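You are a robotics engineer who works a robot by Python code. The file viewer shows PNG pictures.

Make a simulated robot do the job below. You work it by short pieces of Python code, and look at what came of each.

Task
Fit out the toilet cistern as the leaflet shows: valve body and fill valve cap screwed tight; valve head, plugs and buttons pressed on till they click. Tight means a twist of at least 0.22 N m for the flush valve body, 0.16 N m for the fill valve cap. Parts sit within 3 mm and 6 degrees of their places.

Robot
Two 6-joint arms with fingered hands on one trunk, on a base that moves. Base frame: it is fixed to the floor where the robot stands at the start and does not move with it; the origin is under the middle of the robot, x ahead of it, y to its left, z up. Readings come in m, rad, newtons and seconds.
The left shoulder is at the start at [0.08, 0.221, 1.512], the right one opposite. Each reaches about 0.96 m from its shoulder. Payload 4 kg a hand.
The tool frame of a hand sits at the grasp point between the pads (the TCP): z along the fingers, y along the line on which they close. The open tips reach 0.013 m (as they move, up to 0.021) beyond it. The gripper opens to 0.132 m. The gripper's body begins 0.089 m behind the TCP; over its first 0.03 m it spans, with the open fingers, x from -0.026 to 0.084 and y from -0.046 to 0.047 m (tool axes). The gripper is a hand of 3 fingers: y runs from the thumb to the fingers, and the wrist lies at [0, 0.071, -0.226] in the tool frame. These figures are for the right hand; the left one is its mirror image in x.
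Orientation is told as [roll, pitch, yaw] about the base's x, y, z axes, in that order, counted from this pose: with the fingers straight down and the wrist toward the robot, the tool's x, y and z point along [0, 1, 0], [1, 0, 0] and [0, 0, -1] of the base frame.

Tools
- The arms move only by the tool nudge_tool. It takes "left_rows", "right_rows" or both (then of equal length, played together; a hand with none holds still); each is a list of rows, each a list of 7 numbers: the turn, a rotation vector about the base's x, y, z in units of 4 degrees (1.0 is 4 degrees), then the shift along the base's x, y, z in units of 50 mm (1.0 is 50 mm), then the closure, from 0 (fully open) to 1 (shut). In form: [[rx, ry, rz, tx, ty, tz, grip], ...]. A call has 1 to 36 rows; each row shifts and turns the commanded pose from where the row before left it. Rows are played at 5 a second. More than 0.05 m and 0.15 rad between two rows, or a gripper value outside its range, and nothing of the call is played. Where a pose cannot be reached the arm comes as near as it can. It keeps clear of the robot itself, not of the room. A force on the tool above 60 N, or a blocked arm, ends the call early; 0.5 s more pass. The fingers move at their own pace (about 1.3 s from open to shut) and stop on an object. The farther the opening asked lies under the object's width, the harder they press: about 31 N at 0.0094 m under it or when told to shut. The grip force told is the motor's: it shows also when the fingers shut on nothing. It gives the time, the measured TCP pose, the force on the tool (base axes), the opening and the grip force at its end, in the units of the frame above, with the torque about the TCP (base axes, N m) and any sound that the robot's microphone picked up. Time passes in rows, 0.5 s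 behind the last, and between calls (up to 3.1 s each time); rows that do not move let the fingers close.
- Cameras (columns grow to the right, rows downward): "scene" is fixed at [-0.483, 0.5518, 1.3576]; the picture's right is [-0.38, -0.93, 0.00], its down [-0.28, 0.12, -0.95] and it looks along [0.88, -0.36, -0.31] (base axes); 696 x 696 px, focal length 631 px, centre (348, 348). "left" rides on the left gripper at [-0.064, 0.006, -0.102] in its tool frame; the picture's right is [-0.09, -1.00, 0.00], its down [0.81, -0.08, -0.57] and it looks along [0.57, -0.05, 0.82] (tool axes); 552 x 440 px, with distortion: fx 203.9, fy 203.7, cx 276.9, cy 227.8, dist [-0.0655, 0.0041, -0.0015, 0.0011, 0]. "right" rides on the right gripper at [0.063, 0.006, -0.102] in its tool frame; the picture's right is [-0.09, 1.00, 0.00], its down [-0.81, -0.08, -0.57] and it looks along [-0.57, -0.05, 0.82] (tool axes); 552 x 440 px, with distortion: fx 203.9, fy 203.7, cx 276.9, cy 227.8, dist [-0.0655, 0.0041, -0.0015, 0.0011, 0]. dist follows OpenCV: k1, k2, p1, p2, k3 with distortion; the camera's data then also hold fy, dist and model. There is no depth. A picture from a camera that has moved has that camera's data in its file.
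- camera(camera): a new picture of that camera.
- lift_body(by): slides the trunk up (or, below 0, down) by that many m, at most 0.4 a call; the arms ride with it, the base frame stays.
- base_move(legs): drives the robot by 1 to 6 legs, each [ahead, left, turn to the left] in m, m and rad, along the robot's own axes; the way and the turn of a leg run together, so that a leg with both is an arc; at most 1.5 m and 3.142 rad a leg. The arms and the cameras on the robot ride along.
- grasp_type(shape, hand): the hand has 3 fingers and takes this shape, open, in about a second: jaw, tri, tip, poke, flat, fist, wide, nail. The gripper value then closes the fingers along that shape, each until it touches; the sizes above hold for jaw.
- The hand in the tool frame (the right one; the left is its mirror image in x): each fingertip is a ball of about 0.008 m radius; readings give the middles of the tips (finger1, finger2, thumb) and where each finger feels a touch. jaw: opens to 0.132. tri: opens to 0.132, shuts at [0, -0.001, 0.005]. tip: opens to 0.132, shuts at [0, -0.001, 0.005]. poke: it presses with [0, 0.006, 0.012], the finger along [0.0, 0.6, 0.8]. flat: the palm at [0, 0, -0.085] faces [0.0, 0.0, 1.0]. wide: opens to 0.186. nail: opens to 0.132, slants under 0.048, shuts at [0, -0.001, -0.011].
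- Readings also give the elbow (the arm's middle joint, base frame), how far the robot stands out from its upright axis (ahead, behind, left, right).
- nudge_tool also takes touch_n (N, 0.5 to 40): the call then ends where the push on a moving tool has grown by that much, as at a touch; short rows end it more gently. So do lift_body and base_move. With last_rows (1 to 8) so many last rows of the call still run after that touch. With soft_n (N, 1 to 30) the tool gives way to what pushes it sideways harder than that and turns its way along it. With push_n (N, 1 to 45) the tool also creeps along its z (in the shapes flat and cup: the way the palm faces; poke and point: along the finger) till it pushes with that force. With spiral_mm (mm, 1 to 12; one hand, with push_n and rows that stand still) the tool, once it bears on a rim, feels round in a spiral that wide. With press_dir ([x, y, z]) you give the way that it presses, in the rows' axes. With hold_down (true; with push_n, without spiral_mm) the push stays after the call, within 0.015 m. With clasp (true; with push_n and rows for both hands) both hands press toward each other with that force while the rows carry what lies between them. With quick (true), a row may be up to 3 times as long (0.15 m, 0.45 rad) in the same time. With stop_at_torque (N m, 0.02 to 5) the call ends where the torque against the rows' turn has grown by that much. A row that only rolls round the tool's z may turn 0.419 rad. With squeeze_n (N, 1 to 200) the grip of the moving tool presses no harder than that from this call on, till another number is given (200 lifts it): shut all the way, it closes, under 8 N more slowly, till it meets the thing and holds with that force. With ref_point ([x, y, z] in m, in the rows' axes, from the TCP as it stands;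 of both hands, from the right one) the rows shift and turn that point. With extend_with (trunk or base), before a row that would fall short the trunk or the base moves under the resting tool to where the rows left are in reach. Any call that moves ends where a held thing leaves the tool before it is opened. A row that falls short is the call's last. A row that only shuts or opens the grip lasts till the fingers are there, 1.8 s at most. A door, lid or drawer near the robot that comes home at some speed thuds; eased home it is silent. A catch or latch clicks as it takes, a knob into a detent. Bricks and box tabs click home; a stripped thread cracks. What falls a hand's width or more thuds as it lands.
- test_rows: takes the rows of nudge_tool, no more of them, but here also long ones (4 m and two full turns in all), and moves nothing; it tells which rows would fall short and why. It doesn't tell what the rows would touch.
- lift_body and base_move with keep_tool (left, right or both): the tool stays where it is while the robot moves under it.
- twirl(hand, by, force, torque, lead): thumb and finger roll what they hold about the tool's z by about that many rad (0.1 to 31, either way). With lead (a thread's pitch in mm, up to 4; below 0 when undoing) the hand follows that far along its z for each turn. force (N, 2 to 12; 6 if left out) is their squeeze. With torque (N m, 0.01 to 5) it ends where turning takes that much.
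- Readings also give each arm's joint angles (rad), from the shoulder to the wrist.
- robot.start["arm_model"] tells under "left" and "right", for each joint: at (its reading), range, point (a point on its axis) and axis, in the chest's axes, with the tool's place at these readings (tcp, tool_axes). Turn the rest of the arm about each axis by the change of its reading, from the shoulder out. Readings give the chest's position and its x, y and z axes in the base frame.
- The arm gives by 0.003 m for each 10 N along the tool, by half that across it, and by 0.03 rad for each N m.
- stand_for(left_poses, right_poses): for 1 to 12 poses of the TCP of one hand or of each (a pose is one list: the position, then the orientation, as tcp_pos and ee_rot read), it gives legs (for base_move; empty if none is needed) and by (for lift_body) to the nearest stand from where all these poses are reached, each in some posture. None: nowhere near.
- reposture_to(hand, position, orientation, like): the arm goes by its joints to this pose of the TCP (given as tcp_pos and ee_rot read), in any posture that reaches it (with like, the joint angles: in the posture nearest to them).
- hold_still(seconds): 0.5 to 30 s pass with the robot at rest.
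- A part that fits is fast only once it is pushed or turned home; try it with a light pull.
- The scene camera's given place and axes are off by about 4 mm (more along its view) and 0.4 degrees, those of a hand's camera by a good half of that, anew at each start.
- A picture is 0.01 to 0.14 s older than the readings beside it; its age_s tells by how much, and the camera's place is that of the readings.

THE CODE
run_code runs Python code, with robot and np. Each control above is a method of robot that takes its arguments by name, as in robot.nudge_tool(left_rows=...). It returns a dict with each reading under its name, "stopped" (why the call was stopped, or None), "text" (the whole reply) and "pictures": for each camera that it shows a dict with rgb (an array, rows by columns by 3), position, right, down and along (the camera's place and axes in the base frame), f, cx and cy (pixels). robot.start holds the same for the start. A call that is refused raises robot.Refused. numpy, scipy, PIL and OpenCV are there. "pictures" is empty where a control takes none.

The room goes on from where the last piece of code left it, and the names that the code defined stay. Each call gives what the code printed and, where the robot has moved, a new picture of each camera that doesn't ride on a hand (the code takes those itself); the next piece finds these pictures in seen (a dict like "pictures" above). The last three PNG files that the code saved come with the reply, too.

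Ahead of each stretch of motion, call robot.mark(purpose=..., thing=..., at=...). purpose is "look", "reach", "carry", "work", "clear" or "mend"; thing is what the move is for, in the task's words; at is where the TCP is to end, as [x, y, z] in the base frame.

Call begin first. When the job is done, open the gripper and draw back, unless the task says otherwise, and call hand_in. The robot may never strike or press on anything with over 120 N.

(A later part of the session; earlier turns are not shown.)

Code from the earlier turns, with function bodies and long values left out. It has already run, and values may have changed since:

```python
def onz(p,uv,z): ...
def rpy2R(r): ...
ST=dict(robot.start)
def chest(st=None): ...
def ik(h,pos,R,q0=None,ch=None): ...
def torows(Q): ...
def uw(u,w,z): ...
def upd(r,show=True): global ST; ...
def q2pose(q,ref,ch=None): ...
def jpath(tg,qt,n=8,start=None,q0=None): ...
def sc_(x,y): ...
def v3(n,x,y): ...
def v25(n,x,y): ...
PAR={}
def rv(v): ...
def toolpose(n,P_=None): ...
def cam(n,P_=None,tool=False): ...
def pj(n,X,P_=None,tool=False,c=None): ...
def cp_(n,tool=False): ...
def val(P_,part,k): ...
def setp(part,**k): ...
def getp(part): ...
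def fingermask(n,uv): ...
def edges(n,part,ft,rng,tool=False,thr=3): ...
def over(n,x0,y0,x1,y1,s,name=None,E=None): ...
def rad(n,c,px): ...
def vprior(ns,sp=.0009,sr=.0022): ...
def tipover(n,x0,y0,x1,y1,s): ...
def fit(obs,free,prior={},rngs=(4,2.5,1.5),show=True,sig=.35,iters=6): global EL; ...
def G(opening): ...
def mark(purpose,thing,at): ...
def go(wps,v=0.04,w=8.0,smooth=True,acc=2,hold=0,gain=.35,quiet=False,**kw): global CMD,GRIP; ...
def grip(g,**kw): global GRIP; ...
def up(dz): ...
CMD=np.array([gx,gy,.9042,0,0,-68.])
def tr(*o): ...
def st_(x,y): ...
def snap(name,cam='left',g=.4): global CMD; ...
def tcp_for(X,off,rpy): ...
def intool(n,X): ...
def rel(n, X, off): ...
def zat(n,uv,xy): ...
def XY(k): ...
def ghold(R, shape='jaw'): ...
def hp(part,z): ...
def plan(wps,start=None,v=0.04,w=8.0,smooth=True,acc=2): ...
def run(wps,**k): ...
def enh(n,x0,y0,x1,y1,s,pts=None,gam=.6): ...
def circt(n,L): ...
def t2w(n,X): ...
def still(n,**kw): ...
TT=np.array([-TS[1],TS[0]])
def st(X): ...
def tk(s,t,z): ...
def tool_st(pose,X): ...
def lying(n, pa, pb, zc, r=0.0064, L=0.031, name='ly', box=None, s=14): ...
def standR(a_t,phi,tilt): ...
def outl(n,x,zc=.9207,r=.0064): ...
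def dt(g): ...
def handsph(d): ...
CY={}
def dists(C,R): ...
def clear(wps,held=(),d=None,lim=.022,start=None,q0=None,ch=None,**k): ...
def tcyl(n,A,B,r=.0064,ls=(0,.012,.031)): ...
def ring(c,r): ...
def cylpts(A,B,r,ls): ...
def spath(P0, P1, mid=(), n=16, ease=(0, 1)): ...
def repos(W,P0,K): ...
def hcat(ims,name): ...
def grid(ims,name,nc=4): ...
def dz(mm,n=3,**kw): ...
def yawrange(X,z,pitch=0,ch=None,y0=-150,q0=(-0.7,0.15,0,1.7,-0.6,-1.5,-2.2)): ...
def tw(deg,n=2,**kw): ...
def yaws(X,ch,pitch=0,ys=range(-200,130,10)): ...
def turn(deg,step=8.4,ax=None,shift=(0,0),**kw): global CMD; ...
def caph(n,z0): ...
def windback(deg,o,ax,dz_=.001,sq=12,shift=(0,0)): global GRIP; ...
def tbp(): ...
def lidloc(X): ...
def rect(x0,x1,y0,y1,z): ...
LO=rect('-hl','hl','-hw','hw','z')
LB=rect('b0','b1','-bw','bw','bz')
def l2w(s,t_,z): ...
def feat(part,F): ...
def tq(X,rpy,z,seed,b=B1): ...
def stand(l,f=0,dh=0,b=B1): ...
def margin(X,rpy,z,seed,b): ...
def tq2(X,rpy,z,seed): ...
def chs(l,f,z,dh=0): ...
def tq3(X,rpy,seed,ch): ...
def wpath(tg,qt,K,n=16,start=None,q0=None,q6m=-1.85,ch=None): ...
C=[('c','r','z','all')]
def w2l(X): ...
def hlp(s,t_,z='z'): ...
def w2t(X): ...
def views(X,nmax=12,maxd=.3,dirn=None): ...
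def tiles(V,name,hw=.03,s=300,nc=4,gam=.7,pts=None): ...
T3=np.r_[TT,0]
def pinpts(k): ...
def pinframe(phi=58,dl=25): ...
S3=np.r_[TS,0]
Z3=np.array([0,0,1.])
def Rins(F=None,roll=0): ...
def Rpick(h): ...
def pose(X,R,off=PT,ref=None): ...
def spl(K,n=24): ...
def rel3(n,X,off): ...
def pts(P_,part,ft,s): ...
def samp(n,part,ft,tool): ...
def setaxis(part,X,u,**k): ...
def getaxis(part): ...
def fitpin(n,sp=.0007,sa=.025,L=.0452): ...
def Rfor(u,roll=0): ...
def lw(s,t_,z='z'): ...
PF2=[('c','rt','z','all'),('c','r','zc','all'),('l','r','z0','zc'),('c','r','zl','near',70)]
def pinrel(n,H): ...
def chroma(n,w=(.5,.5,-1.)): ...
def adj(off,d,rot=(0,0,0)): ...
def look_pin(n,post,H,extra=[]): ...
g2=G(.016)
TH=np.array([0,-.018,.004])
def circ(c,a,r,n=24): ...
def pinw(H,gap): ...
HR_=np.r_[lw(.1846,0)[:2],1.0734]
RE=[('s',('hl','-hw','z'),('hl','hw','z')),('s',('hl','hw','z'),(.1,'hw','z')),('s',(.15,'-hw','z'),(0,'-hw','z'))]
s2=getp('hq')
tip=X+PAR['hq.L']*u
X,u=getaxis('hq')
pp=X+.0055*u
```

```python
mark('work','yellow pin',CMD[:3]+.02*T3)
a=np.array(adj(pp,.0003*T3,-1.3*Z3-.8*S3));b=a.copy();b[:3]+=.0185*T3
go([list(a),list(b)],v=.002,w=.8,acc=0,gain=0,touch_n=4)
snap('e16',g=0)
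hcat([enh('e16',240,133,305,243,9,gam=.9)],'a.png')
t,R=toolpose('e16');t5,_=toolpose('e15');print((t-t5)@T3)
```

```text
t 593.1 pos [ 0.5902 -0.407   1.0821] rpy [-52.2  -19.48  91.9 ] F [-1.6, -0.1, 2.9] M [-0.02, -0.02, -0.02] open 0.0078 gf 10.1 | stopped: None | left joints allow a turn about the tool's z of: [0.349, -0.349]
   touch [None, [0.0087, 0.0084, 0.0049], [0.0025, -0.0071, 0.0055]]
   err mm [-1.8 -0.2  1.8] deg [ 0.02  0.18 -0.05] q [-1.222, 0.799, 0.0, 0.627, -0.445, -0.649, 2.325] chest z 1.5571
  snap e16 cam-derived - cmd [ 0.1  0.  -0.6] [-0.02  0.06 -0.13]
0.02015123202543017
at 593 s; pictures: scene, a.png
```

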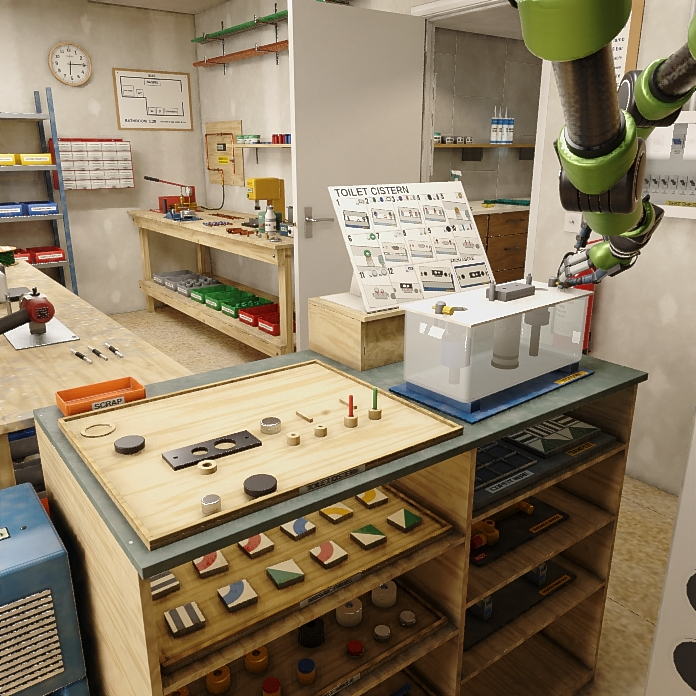

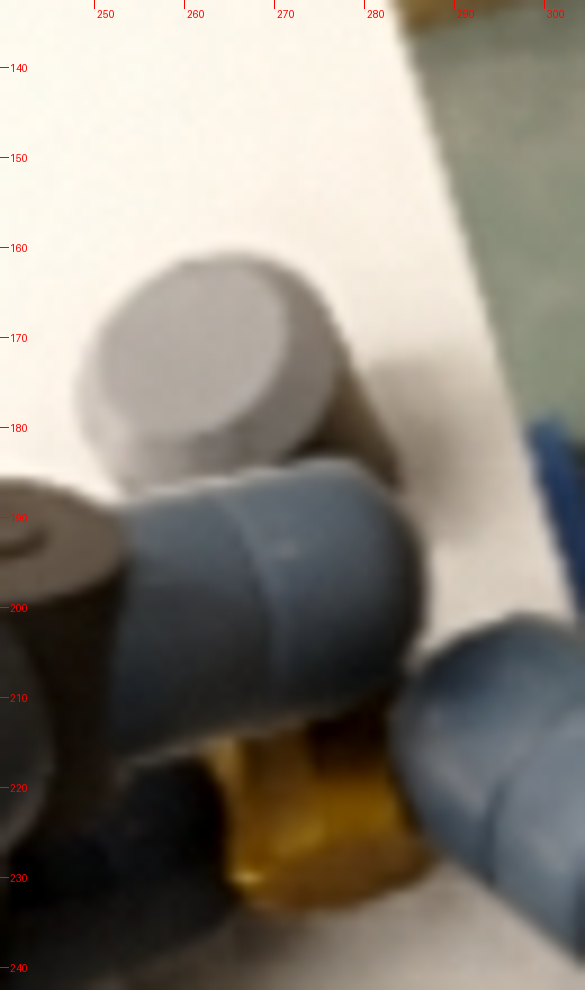

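```python
E,res=fit([('e16','pR',[('c','rt','z','far',100),('c','r','zc','far',90)]),('e16','lw',RE)],[],vprior(['e16'],.0015,.002),rngs=(3,2,1.5))
X,u=getaxis('hq');t,R=toolpose('e16');END=t+R@X;print('end face from hole',((END-HR_)@np.array([S3,T3,Z3]).T*1e3).round(1))
go([list(CMD[:3]+.003*Z3-.001*T3)+list(CMD[3:])+[g2]],v=.004,acc=0,hold=1,gain=0)
print(ST['left_fingertips'])
E0=HR_+((END-HR_)@T3)*T3
th=t+R@TH+.002*Z3
d=E0-.0135*T3+.0035*Z3-.001*S3-th;print((d@np.array([S3,T3,Z3]).T*1e3).round(1))
a=CMD[:3].copy()
go([list(a+(d@T3)*T3*.95+d[2]*Z3),list(a+d)],v=.01,gain=0)
snap('e17',g=0)
E,res=fit([('e17','pR',PF2[:3]),('e17','lw',RE)],[],vprior(['e17'],.0012,.002),rngs=(3,2,1.5))
t,R=toolpose('e17');print('thumb from hole',((t+R@np.array(ST['left_fingertips'][2])-HR_)@np.array([S3,T3,Z3]).T*1e3).round(1))
enh('e17',245,133,335,243,9,pts=pj('e17',pinw(HR_,.012)),gam=.9).save('a.png')
```

```text
rms 0.32 n 81
  v.e16 0=-0.0010(0.2) 1=0.0013(0.1) 2=0.0008(0.3) 3=0.0003(1.8) 4=-0.0013(1.7) 5=-0.0001(1.6)
end face from hole [ -0.2 -36.3   1.2]
t 594.2 pos [ 0.5906 -0.4064  1.084 ] rpy [-52.2  -19.48  91.9 ] F [-0.5, 0.5, 0.4] M [0.02, 0.0, -0.01] open 0.0182 gf 0.0 | stopped: None | left joints allow a turn about the tool's z of: [0.524, -0.349]
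   err mm [-0.4  0.7  0.7] deg [ 0.02  0.18 -0.05] q [-1.222, 0.791, 0.0, 0.651, -0.436, -0.665, 2.313] chest z 1.5571
[[-0.0114, 0.0121, 0.0031], [0.0124, 0.0165, 0.0052], [-0.0004, -0.0171, 0.0043]]
[-20.8 -16.8   2.6]
t 596.3 pos [ 0.569  -0.3928  1.0875] rpy [-52.08 -19.42  91.85] F [-0.2, -0.1, 0.5] M [-0.01, -0.02, 0.02] open 0.0179 gf 0.0 | stopped: None | left joints allow a turn about the tool's z of: [0.873, -0.349]
   err mm [ 0.4 -0.3  1.5] deg [-0.04  0.28 -0.07] q [-1.237, 0.668, 0.0, 0.883, -0.401, -0.77, 2.269] chest z 1.5571
  snap e17 cam-derived - cmd [-0.3  0.9  0.9] [ 0.01  0.22 -0.1 ]
rms 0.26 n 135
  v.e17 0=-0.0012(0.4) 1=0.0007(0.2) 2=0.0008(0.5) 3=-0.0005(1.7) 4=-0.0001(1.7) 5=0.0006(1.7)
thumb from hole [ -1.5 -51.2   5.4]
at 596 s; pictures: scene, a.png
```

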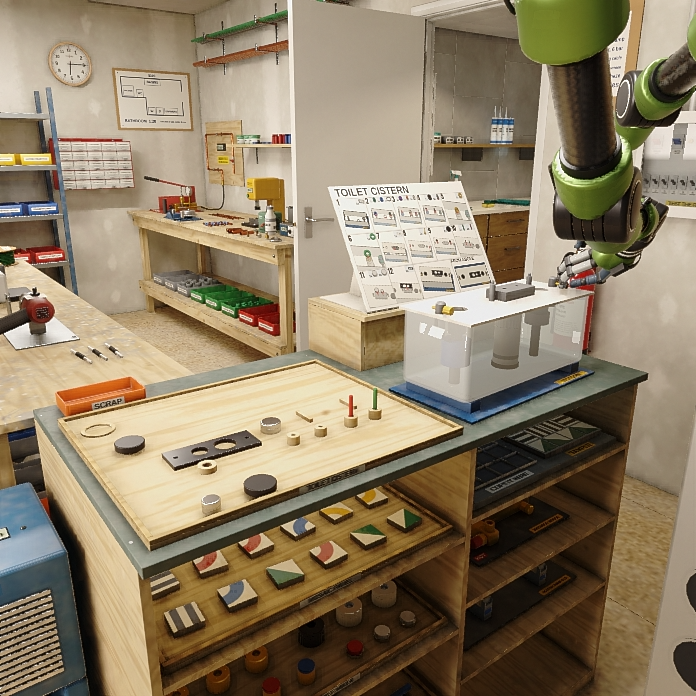

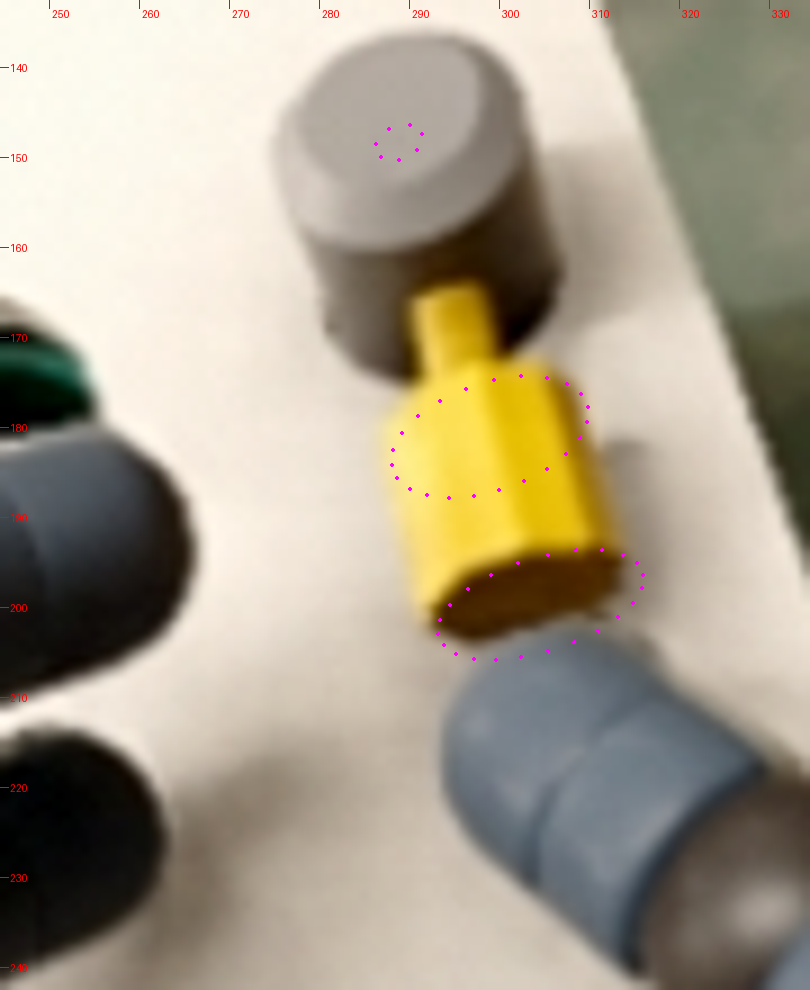

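```python
mark('work','yellow pin',CMD[:3]+.015*T3)
a=CMD[:3]+.002*T3-.002*Z3+.0005*S3
go([list(a),list(a+.018*T3)],v=.002,acc=0,gain=0,touch_n=4)
snap('e18',g=0)
E,res=fit([('e18','pR',PF2[:3]),('e18','lw',RE)],[],vprior(['e18'],.0012,.002),rngs=(3,2,1.5))
t,R=toolpose('e18');print('thumb from hole',((t+R@np.array(ST['left_fingertips'][2])-HR_)@np.array([S3,T3,Z3]).T*1e3).round(1))
hcat([enh('e18',255,143,335,233,9,pts=pj('e18',pinw(HR_,0)),gam=.9),enh('e18',255,143,335,233,9,gam=.9)],'a.png')
```

```text
t 599.0 pos [ 0.5816 -0.3884  1.0855] rpy [-52.02 -19.42  91.73] F [-1.5, -1.4, 0.7] M [0.0, 0.0, -0.07] open 0.0164 gf 0.0 | stopped: stopped in row 11 (left hand): the force on the tool changed by as much as was asked; the commanded pose now lies on the row's line, as far along as the tool got | left joints allow a turn about the tool's z of: [0.873, -0.349] stopped in row 11 (left hand): the force on the tool changed by as much as was asked; the commanded pose now lies on the row's line, as far along as the tool got
   touch [None, None, [-0.0052, -0.0193, 0.0151]]
  snap e18 cam-derived - cmd [0.6 0.6 0. ] [ 0.17  0.24 -0.31]
rms 0.39 n 144
  v.e18 0=-0.0010(0.2) 1=0.0015(0.1) 2=-0.0001(0.3) 3=-0.0001(1.7) 4=-0.0019(1.6) 5=-0.0008(1.6)
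thumb from hole [ -0.8 -35.2   1.9]
at 599 s; pictures: scene, a.png
```

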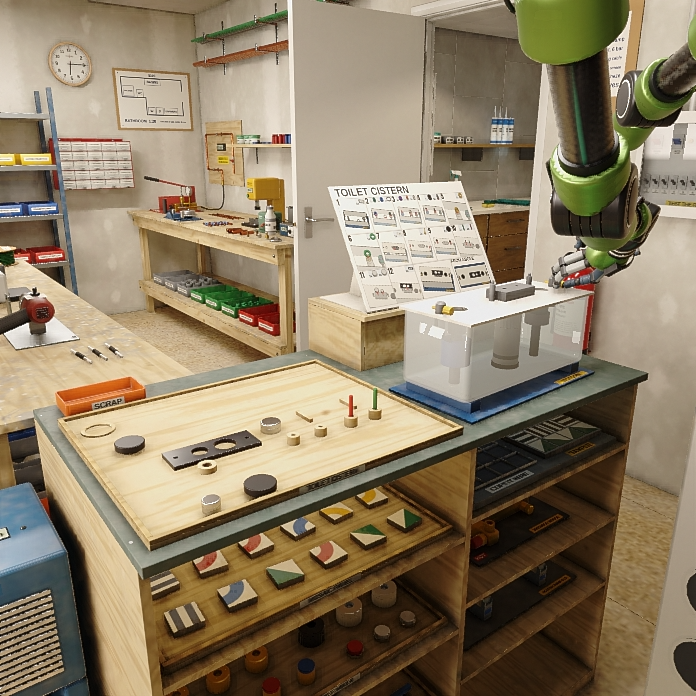

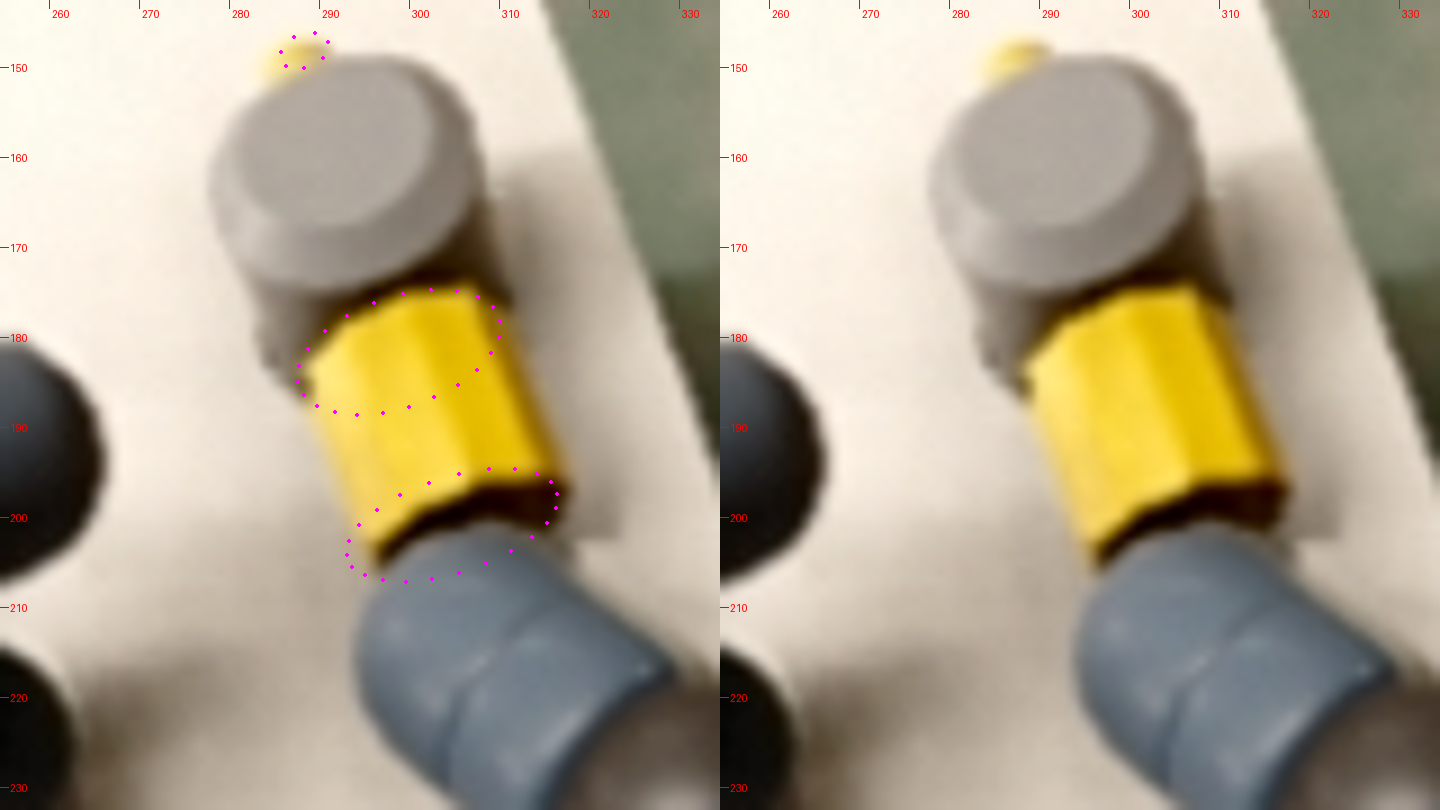

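```python
CY['pinR']=[*(HR_-.0175*T3)[:2],.010,1.065,1.082]
cp0,cR0=chest()
def tz(X,yaw,z,l=0,f=0):
    ch=chs(l,f,z);pl=np.array(X[:2])-(ch[0]+ch[1]@[.075,.22,0])[:2];az=np.arctan2(pl[1],pl[0])
    q,e=ik('left',np.array(X),rpy2R(np.radians([0,0,yaw])),[az-.266,.5,0,1.1,0,-1.2,np.clip(np.radians(yaw)-az,-2.9,2.9)],ch);return np.r_[q[[3,5,6]].round(2),round(e,3)].tolist()
for z in (1.585,1.557,1.52,1.48):
    print('chest',z)
    print('  holeR',tz(lw(.1346,0)+[0,0,.014],-162,z),tz(lw(.1346,0)+[0,0,.014],-175,z),'holeL',tz(lw(-.1346,0)+[0,0,.014],-162,z),'block',tz(lw(.052,0)+[0,0,.04],-162,z),tz(lw(.008,0)+[0,0,.09],-162,z))
    print('  plug1',[tz([.51,.5275,.905],y,z) for y in (-75,-100,-120)],'plug2',[tz([.3026,.3636,.905],y,z) for y in (-75,-100)])
    print('  bezel',tz([.454,.404,.905],14,z),tz([.454,.404,.93],14,z),'rods',tz([.464,.158,.945],-120,z),'btnS',tz([.283,.44,.905],-90,z))
print(getp('plug1'),getp('plug2'))
```

```text
chest 1.585
  holeR [0.21, -0.99, -1.72, 0.018] [0.21, -0.87, -1.95, 0.009] holeL [1.63, -1.4, -2.35, 0.0] block [0.97, -1.33, -2.07, 0.0] [1.3, -1.5, -2.23, 0.0]
  plug1 [[0.21, -0.88, -1.4, 0.018], [0.21, -0.62, -1.77, 0.003], [0.48, -0.52, -2.43, 0.0]] plug2 [[1.58, -1.28, -1.73, 0.0], [1.64, -0.99, -2.15, 0.0]]
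  bezel [0.21, -1.66, -0.27, 0.002] [0.58, -1.89, -0.31, 0.0] rods [1.55, -1.28, -1.93, 0.0] btnS [1.53, -0.98, -2.18, 0.0]
chest 1.557
  holeR [0.21, -1.04, -1.77, 0.011] [0.21, -0.93, -1.99, 0.002] holeL [1.69, -1.47, -2.39, 0.0] block [1.04, -1.4, -2.11, 0.0] [1.35, -1.56, -2.26, 0.0]
  plug1 [[0.21, -0.95, -1.45, 0.005], [0.6, -0.81, -2.03, 0.0], [0.73, -0.67, -2.55, 0.0]] plug2 [[1.67, -1.35, -1.78, 0.0], [1.74, -1.06, -2.2, 0.0]]
  bezel [0.61, -1.9, -0.32, 0.0] [0.75, -2.01, -0.35, 0.003] rods [1.64, -1.34, -1.98, 0.0] btnS [1.63, -1.06, -2.23, 0.0]
chest 1.52
  holeR [0.21, -1.11, -1.82, 0.002] [0.53, -1.11, -2.14, 0.0] holeL [1.76, -1.56, -2.43, 0.0] block [1.12, -1.48, -2.17, 0.0] [1.4, -1.63, -2.31, 0.0]
  plug1 [[0.61, -1.14, -1.66, 0.0], [0.84, -0.94, -2.15, 0.0], [0.93, -0.8, -2.62, 0.0]] plug2 [[1.79, -1.43, -1.85, 0.0], [1.85, -1.15, -2.27, 0.0]]
  bezel [0.71, -2.01, -0.35, 0.012] [0.54, -2.01, -0.35, 0.028] rods [1.75, -1.43, -2.04, 0.0] btnS [1.74, -1.15, -2.29, 0.0]
chest 1.48
  holeR [0.5, -1.28, -1.95, 0.0] [0.69, -1.23, -2.22, 0.0] holeL [1.82, -1.65, -2.48, 0.0] block [1.19, -1.55, -2.22, 0.0] [1.44, -1.7, -2.36, 0.0]
  plug1 [[0.84, -1.27, -1.78, 0.0], [1.02, -1.06, -2.24, 0.0], [1.09, -0.93, -2.68, 0.0]] plug2 [[1.91, -1.52, -1.92, 0.0], [1.97, -1.25, -2.33, 0.0]]
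  bezel [0.4, -2.01, -0.34, 0.036] [0.03, -1.91, -0.3, 0.044] rods [1.85, -1.52, -2.11, 0.0] btnS [1.86, -1.25, -2.35, 0.0]
{'x': 0.5099, 'y': 0.5275, 'z': 0.9042, 'r': 0.0235, 'z2': 0.8942} {'x': 0.3026, 'y': 0.3636, 'z': 0.9042, 'r': 0.0238, 'z2': 0.8956}
at 599 s; pictures: none, as the robot has not moved
```

```python
S0=CMD.copy();g3=G(.066)
A=S0+np.r_[-.02*TT,.022,0,0,0]
PGR=np.array(tcp_for([*XY('plug1'),.908],[0,.002,0],[0,0,-100]))
tg=PGR+[0,0,.03+.09,0,0,0]
W=[list(S0+np.r_[-.012*TT,.006,0,0,0])+[g2],list(A)+[g2]]+[w+[g3] for w in wpath(tg,[.4,.5,0,1.,0,-1,-2.2],[(.53,-.22,1.2),(.53,.05,1.2),(.52,.33,1.1)],n=24,start=A)]
print(np.array(W).round(3)[::2])
clear(W,lim=.07,w=8.2)
rows=torows(plan(W,v=.07,w=12,acc=0));print(len(rows),robot.test_rows(left_rows=rows)['text'])
```

```text
[[  0.57   -0.392   1.09  -52.383 -19.453  92.014   0.865]
 [  0.555  -0.372   1.129 -44.934 -21.204  86.483   0.491]
 [  0.54   -0.318   1.171 -23.41  -26.55   60.494   0.491]
 [  0.531  -0.255   1.196 -27.291 -23.443  41.332   0.491]
 [  0.53   -0.182   1.2   -40.794 -25.328  33.993   0.491]
 [  0.53   -0.093   1.2   -44.018 -40.642  30.31    0.491]
 [  0.53    0.003   1.2   -21.197 -59.891  10.08    0.491]
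 [  0.53    0.097   1.194  27.928 -56.849 -34.974   0.491]
 [  0.526   0.195   1.16   40.598 -34.848 -46.684   0.491]
 [  0.522   0.289   1.117  33.365 -14.47  -47.364   0.491]
 [  0.518   0.368   1.086  16.98   -1.674 -51.519   0.491]
 [  0.515   0.439   1.061   0.      0.001 -65.695   0.491]
 [  0.512   0.502   1.038  -0.      0.001 -89.686   0.491]]
  clear: {'pinR': (0, 0.0), 'tank': (2, 0.0), 'postR': (16, 0.0), 'pegR': (42, 0.09), 'block': (49, 0.09), 'postL': (69, 0.46)} ik err 0.0 q4min 0.82 q6 -1.88 q7 -2.32 2.26 rows 38
24 every row is in reach
left fingertips at the last pose, as now bent (base frame): [[0.496, 0.516, 1.023], [0.52, 0.511, 1.022], [0.514, 0.547, 1.023]]
at 599 s; pictures: scene
```

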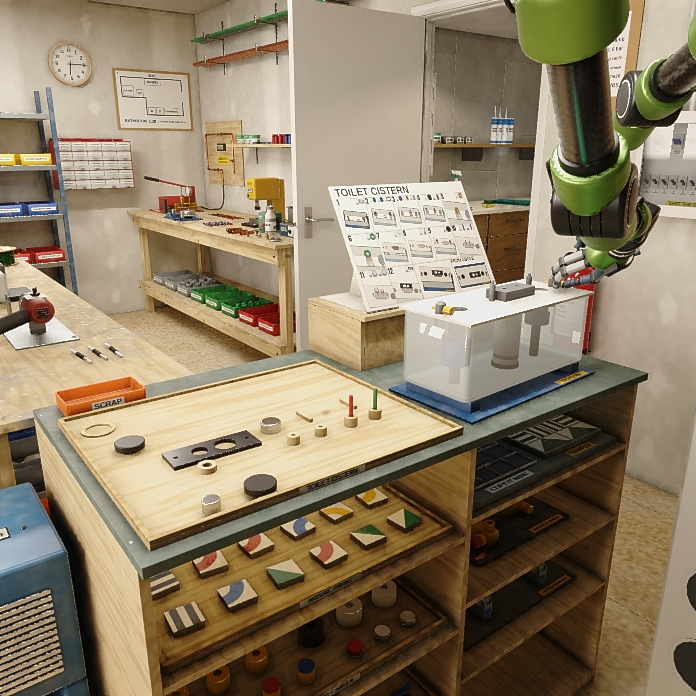

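```python
mark('reach','plug',PGR)
go(W,w=8.2)
r=upd(robot.lift_body(by=-0.09));CMD[2]-=.09
snap('q0');snap('q0s',cam='scene')
setp('plug1',r=.024,z2=.895)
PLF=[('c','r','z','far',100),('c','r','z','near',70),('c','r','z2','near',70)]
E,res=fit([('q0','plug1',PLF)],['plug1.x','plug1.y','plug1.r'],{'plug1.z':(.9042,.0005),'plug1.z2':(.895,.001)},rngs=(4,2.5,1.5))
hcat([enh('q0',0,0,552,440,2,gam=.9),over('q0',220,120,340,240,7)],'a.png')
```

```text
t 609.0 pos [0.511  0.5305 1.0275] rpy [ -0.4    0.17 -99.75] F [1.2, 0.6, 0.1] M [0.0, -0.01, 0.0] open 0.0668 gf 0.0 | stopped: None | left joints allow a turn about the tool's z of: [0.524, -1.396]
   err mm [ 0.7  1.1 -0.5] deg [0.24 0.37 0.25] q [0.379, 0.508, 0.0, 1.196, -0.497, -1.197, -2.323] chest z 1.5577
t 610.6 pos [0.5106 0.5291 0.9396] rpy [ -0.4    0.17 -99.75] F [0.3, -0.2, 0.5] M [0.04, -0.02, -0.01] open 0.0668 gf 0.0 | stopped: None | 
  snap q0 cam-derived - cmd [1.1 1.4 1.9] [0.38 0.27 0.15]
rms 0.38 n 108
  plug1 x=0.5093(0.2) y=0.5288(0.1) r=0.0237(0.1) z=0.9042(0.5) z2=0.8951(0.7)
at 611 s; pictures: scene, a.png
```

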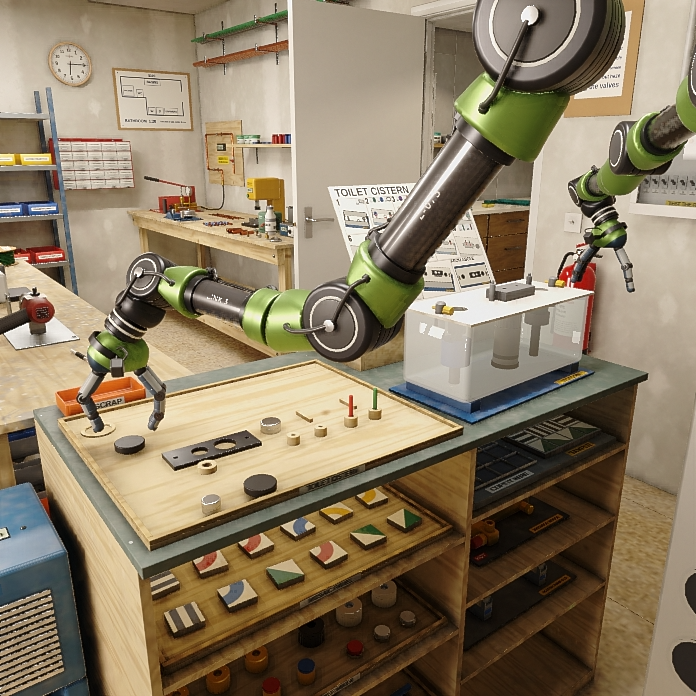

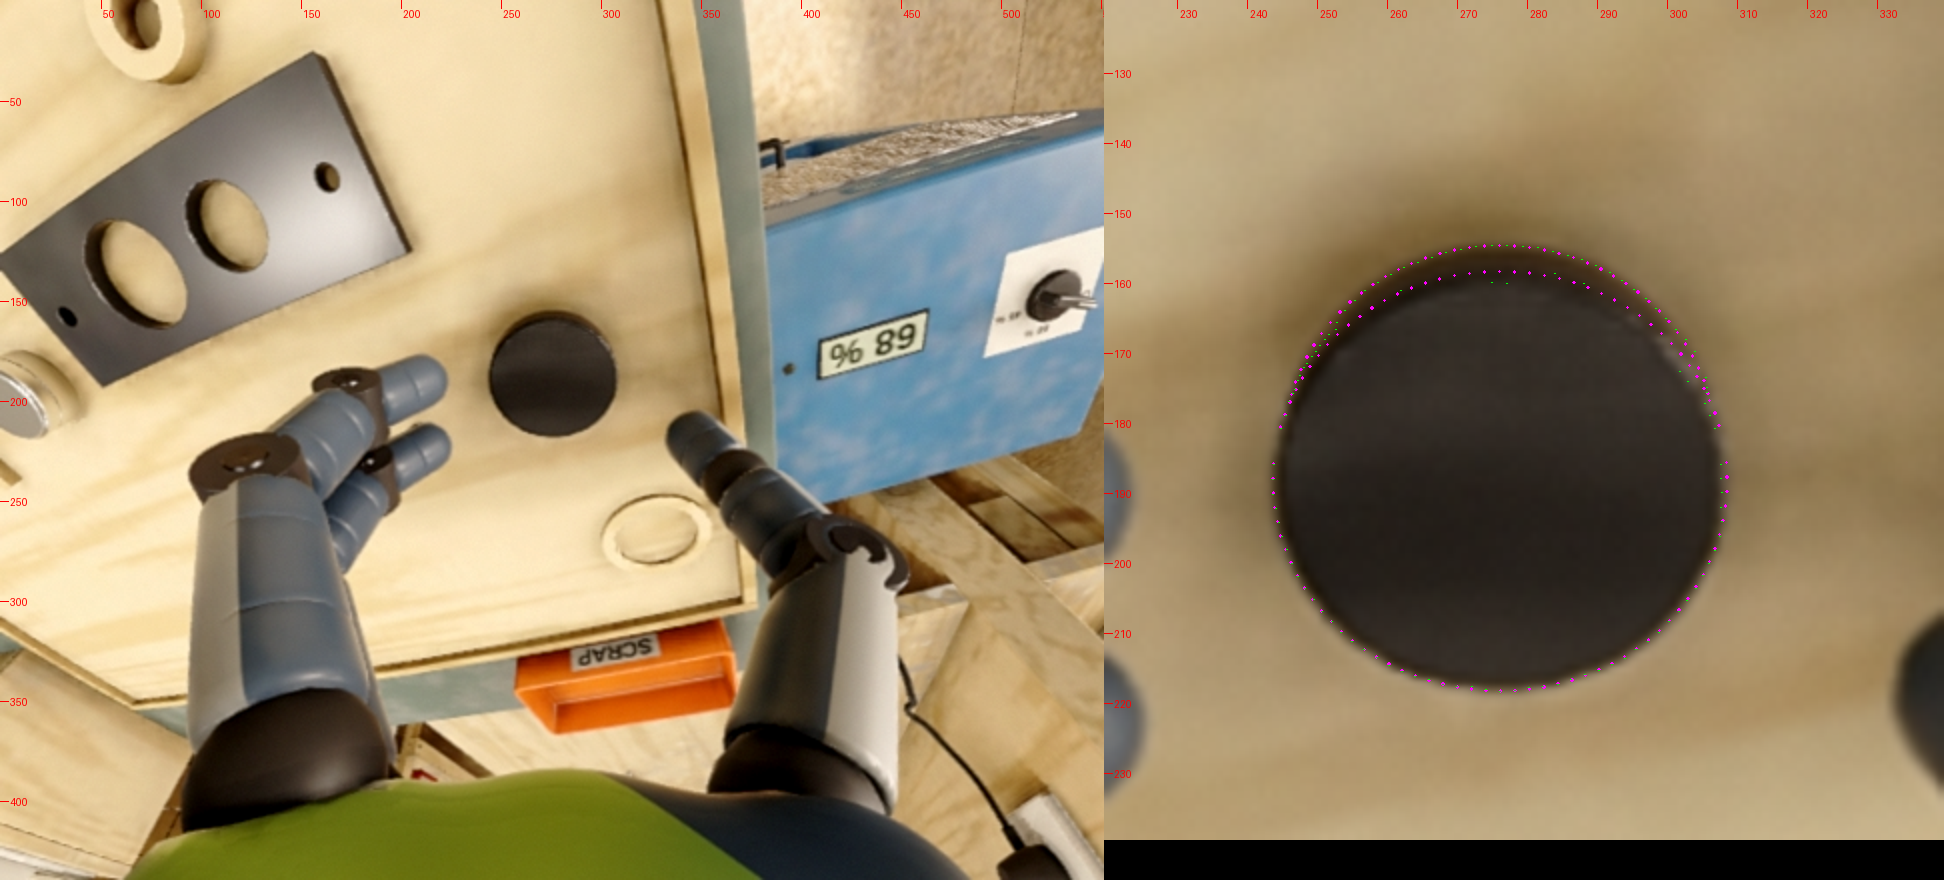

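```python
t,R=toolpose('q0')
for uv in ((341,100),(352,190),(362,260)): print((R.T@(onz(cp_('q0'),uv,.9)-t)).round(4))
g4=G(.057)
a=rel3('q0',[*XY('plug1'),.9068],[0,.002,0])
go([a+[0,0,-100,g4]],v=.015)
snap('q1')
E,res=fit([('q1','plug1',PLF)],[],vprior(['q1'],.001,.002),rngs=(3,2,1.5))
t,R=toolpose('q1');print('plug top centre in tool',(R.T@(np.r_[XY('plug1'),.9042]-t)).round(4),ST['left_fingertips'])
over('q1',200,140,380,290,6,'a.png')
```

```text
[-0.0625 -0.0318  0.0397]
[-0.0053 -0.0556  0.0394]
[ 0.0653 -0.088   0.0391]
t 611.9 pos [0.509  0.5305 0.9063] rpy [ -0.4    0.17 -99.75] F [0.0, -1.1, -1.0] M [0.02, -0.01, -0.03] open 0.0578 gf 0.1 | stopped: None | left joints allow a turn about the tool's z of: [0.524, -1.047]
   err mm [-0.5 -0.  -0.1] deg [0.24 0.37 0.25] q [0.379, 0.508, 0.0, 1.098, -0.518, -1.114, -2.271] chest z 1.4686
  snap q1 cam-derived - cmd [ 1.   0.5 -0.4] [0.3  0.33 0.11]
rms 0.3 n 142
  v.q1 0=-0.0008(0.1) 1=0.0001(0.1) 2=-0.0001(0.2) 3=-0.0004(2.0) 4=0.0001(2.0) 5=-0.0000(2.0)
plug top centre in tool [0.0004 0.0021 0.0018] [[-0.0123, 0.0365, 0.0047], [0.0115, 0.0363, 0.0054], [0.0002, -0.0377, 0.0041]]
at 612 s; pictures: scene, a.png
```

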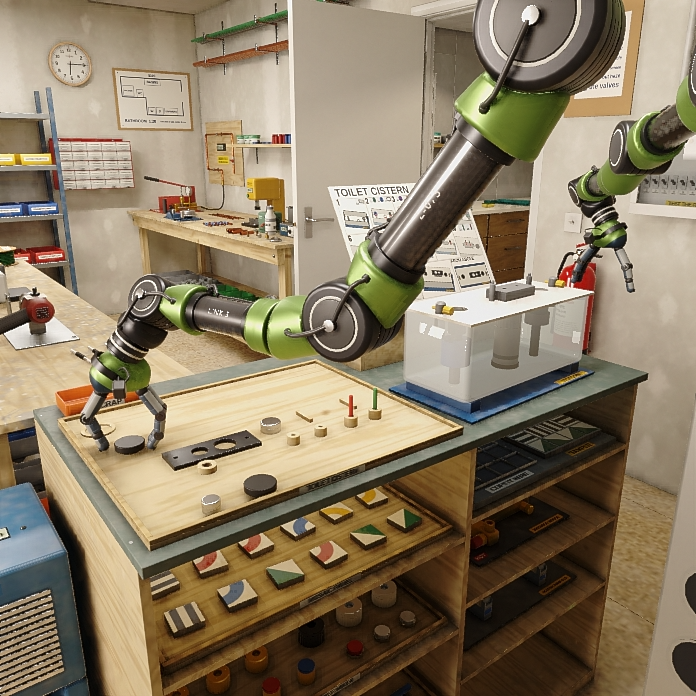

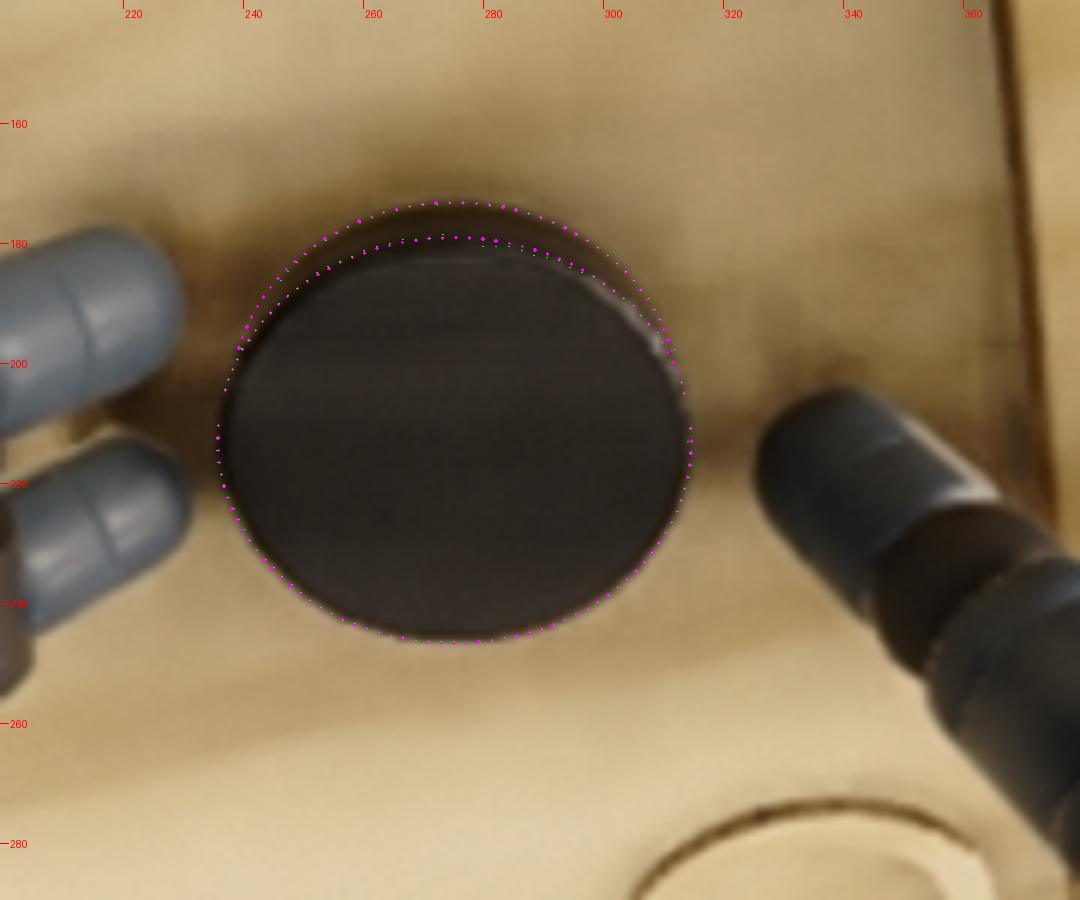

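```python
go([up(.001)+[0,0,-100,1.]],v=.004,acc=0,hold=3,gain=0,squeeze_n=12);print(ST['left_fingertips'])
mark('carry','plug',lw(.1346,0)+[0,0,.012])
go([up(.04)],v=.02)
snap('q2')
setp('hg1',x=0,y=.002,z=.0028,z2=.012,r=.0237,tx=0,ty=0,zp=.005)
E,res=fit([('q2','hg1',PLF,True)],['hg1.x','hg1.y'],{'hg1.z':(.0028,.0007),'hg1.z2':(.012,.0007),'hg1.tx':(0,.02),'hg1.ty':(0,.02)},rngs=(3,2,1.5))
over('q2',200,140,380,290,6,'a.png')
```

```text
t 613.4 pos [0.5094 0.5307 0.9068] rpy [ -0.4    0.17 -99.75] F [0.2, 0.0, -1.1] M [0.01, -0.01, 0.02] open 0.0411 gf 11.6 | stopped: None | left joints allow a turn about the tool's z of: [0.524, -1.047]
   touch [[-0.0089, 0.0242, 0.0051], [0.0093, 0.0246, 0.0053], [-0.0005, -0.0218, 0.0038]]
   err mm [-0.5 -0.  -0.5] deg [0.24 0.37 0.25] q [0.379, 0.51, 0.0, 1.098, -0.518, -1.114, -2.271] chest z 1.4678
[[-0.0118, 0.0288, 0.0047], [0.0122, 0.0292, 0.0043], [-0.0003, -0.028, 0.0029]]
t 614.7 pos [0.51   0.53   0.9465] rpy [ -0.34   0.29 -99.75] F [-1.0, 0.5, 0.1] M [-0.01, -0.04, 0.01] open 0.0406 gf 11.8 | stopped: None | left joints allow a turn about the tool's z of: [0.524, -1.396]
   touch [[-0.0085, 0.0225, 0.0046], [0.0104, 0.0236, 0.0053], [0.0001, -0.022, 0.0035]]
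   err mm [ 0.1 -0.7 -0.8] deg [0.34 0.29 0.25] q [0.379, 0.506, 0.0, 1.218, -0.494, -1.215, -2.334] chest z 1.4678
  snap q2 cam-derived - cmd [ 0.1 -2.1 -1.5] [0.32 0.21 0.15]
rms 0.17 n 108
  hg1 x=0.0002(0.2) y=0.0019(0.1) z=0.0023(0.3) z2=0.0115(0.5) tx=0.0144(10.3) ty=0.0293(7.8)
at 615 s; pictures: scene, a.png
```

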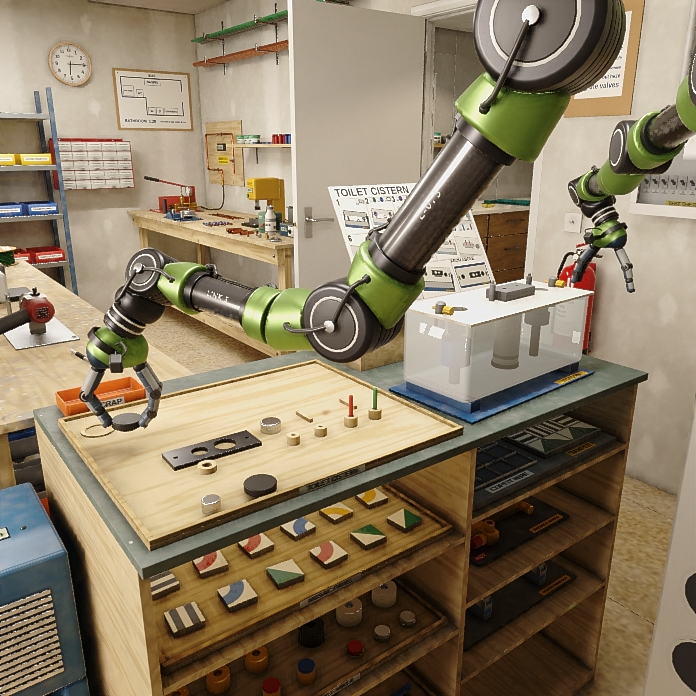

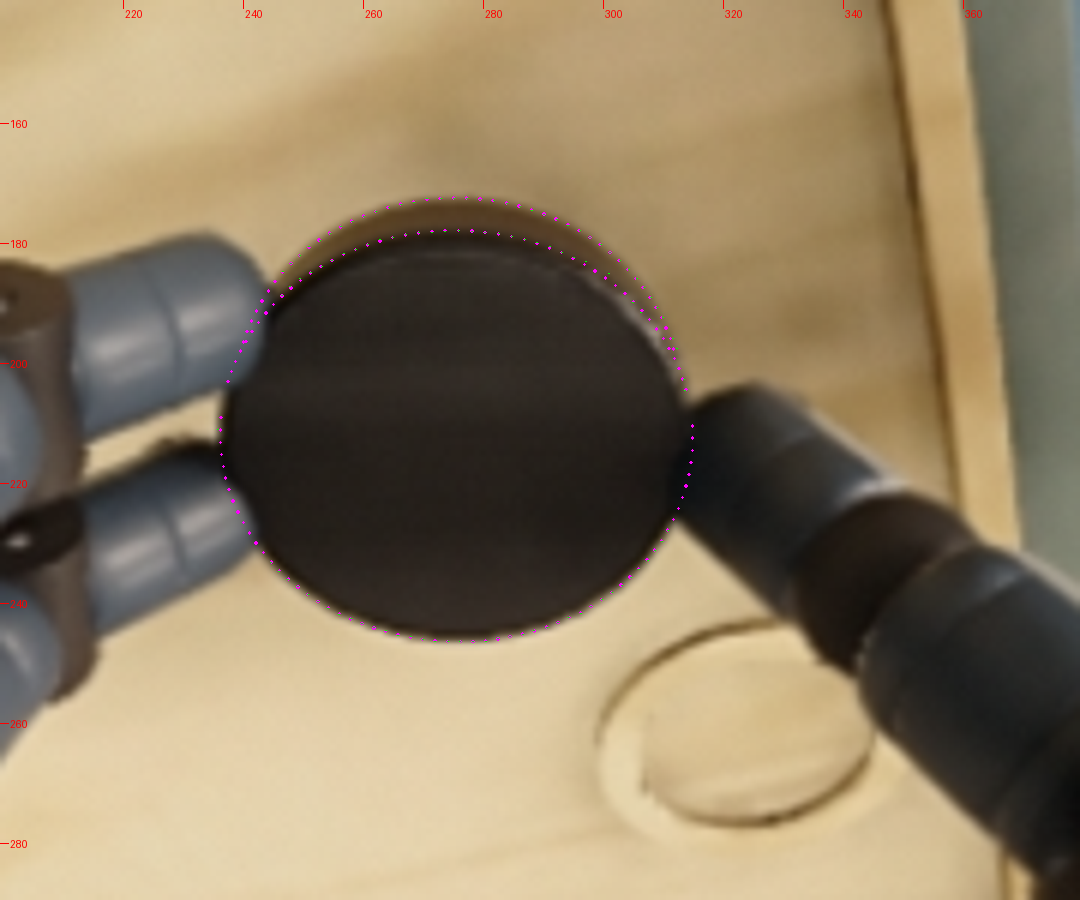

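```python
CY.pop('plug1',None)
OFF=np.array([.0002,.0019,0.])
HV=np.array(tcp_for(np.r_[lw(.1346,0)[:2],1.113],OFF,[0,0,-168]))
HPL=[(OFF+[.015*np.cos(a),.015*np.sin(a),.008],.009) for a in np.linspace(0,6.28,12)]
K=[list(CMD),[.5,.38,1.04,0,0,-110],[.5,.1,1.15,0,0,-135],[.555,-.2,1.155,0,0,-160],list(HV+[-.003,.012,.03,0,0,1]),list(HV)]
W=spl(K);q=clear(W+[list(HV-[0,0,.035,0,0,0])],held=HPL,d=.029,lim=.04);print(q)
run(W)
snap('q3')
setp('wH2',x=lw(.1346,0)[0],y=lw(.1346,0)[1])
F=np.vstack([feat('lw',LO+LB),ring([*XY('wH2'),1.0653],.0187)])
enh('q3',0,0,552,440,2,pts=pj('q3',F),gam=1).save('a.png')
```

```text
clear: {'tank': (-4, 1.0), 'pegR': (11, 0.92), 'postR': (17, 0.97), 'pinR': (19, 0.98), 'block': (30, 0.97), 'pegL': (35, 0.74), 'tray': (40, 0.0)} ik err 0.0 q4min 0.6 q6 -1.96 q7 -2.57 -2.09 rows 29
[-1.0413  1.0493  0.      0.6024 -0.5947 -1.2747 -2.0875]
t 621.3 pos [ 0.6063 -0.3436  1.1132] rpy [   0.11   -0.4  -168.11] F [-0.4, -0.1, 0.1] M [-0.03, 0.01, -0.03] open 0.0419 gf 12.3 | stopped: None | left joints allow a turn about the tool's z of: [0.698, -0.349]
   touch [[-0.0089, 0.0223, 0.0044], [0.0099, 0.0225, 0.0048], [-0.0004, -0.0231, 0.0041]]
   err mm [-0.5  0.9  0.2] deg [-0.2   0.37 -0.11] q [-1.042, 1.03, 0.0, 0.752, -0.572, -1.382, -2.161] chest z 1.4688
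  snap q3 cam-derived - cmd [ 0.2  0.2 -0.5] [-0.18  0.33 -0.05]
at 621 s; pictures: scene, a.png
```

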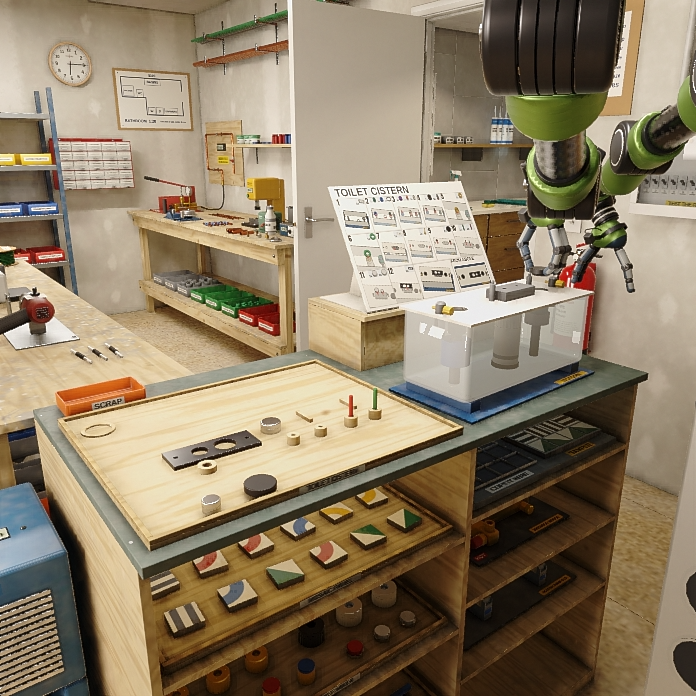

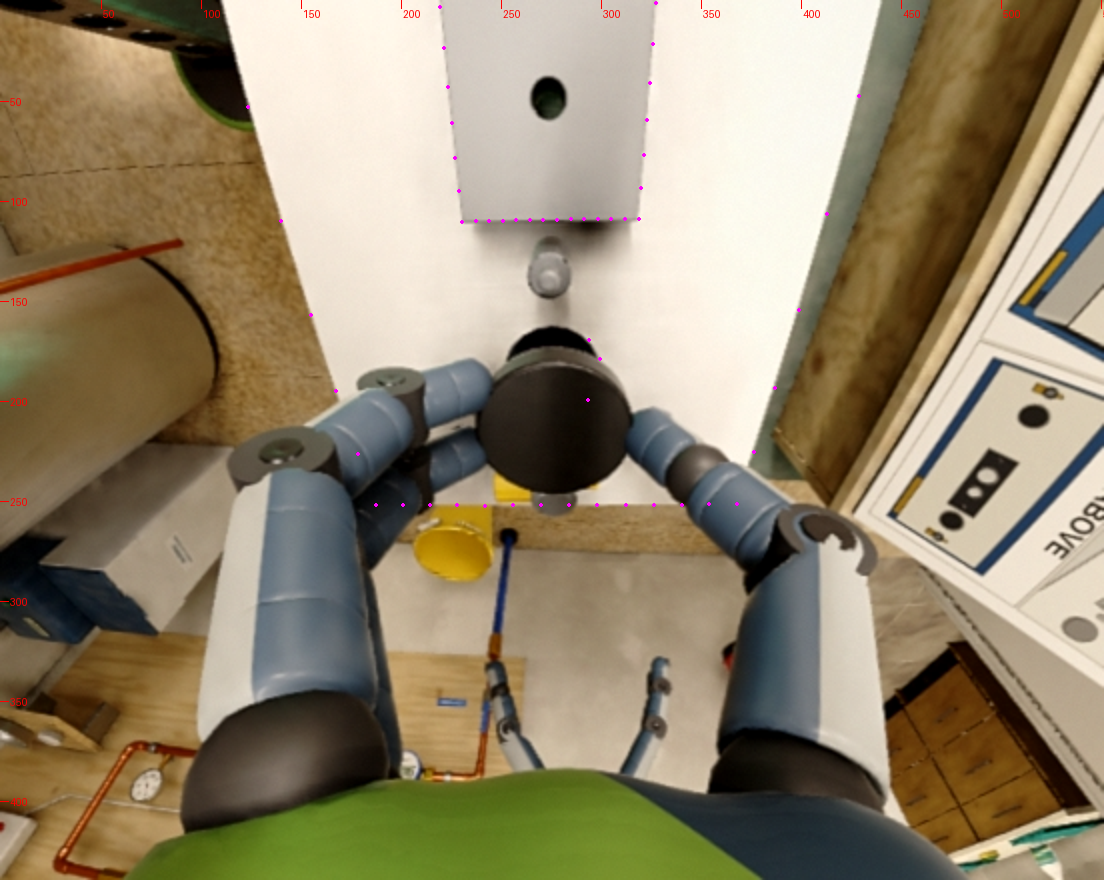

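```python
th=np.linspace(0,2*np.pi,30)[:,None]
setp('wb1',x=lw(.052,0)[0],y=lw(.052,0)[1],r=.0043,z=1.0849);setp('wb2',x=lw(.008,0)[0],y=lw(.008,0)[1],r=.0043,z=1.0849)
setp('lw',z=1.0653,bz=1.0849,z2=1.0613)
n='q3'
E,res=fit([(n,'lw',[LO[0],LO[1],LO[2],LB[0],LB[1],LB[2]]),(n,'wH2',[('c','r','z','near',40)]),(n,'wb1',C)],[],vprior([n],.0012,.002),rngs=(2.5,1.5))
E1,res=fit([(n,'hg1',PLF,True)],['hg1.x','hg1.y'],{'hg1.z':(.0023,.0005),'hg1.z2':(.0115,.0005),'hg1.tx':(0,.02),'hg1.ty':(0,.02)},rngs=(2,1.5))
over(n,210,20,345,265,4,'a.png',E=E+E1)
t,R=toolpose(n);ob=hp('hg1',.015);print('plug from hole (right, ahead, up)',((t+R@ob-np.r_[XY('wH2'),1.0653])@np.array([S3,T3,Z3]).T*1e3).round(1))
```

```text
rms 0.4 n 123
  v.q3 0=0.0000(0.2) 1=0.0002(0.1) 2=-0.0000(0.2) 3=0.0009(1.6) 4=-0.0004(1.5) 5=0.0009(1.5)
rms 0.24 n 103
  hg1 x=0.0004(0.1) y=0.0012(0.1) z=0.0019(0.3) z2=0.0119(0.4) tx=0.0031(9.1) ty=0.0050(7.9)
plug from hole (right, ahead, up) [ 0.1  0.9 32.4]
at 621 s; pictures: a.png
```

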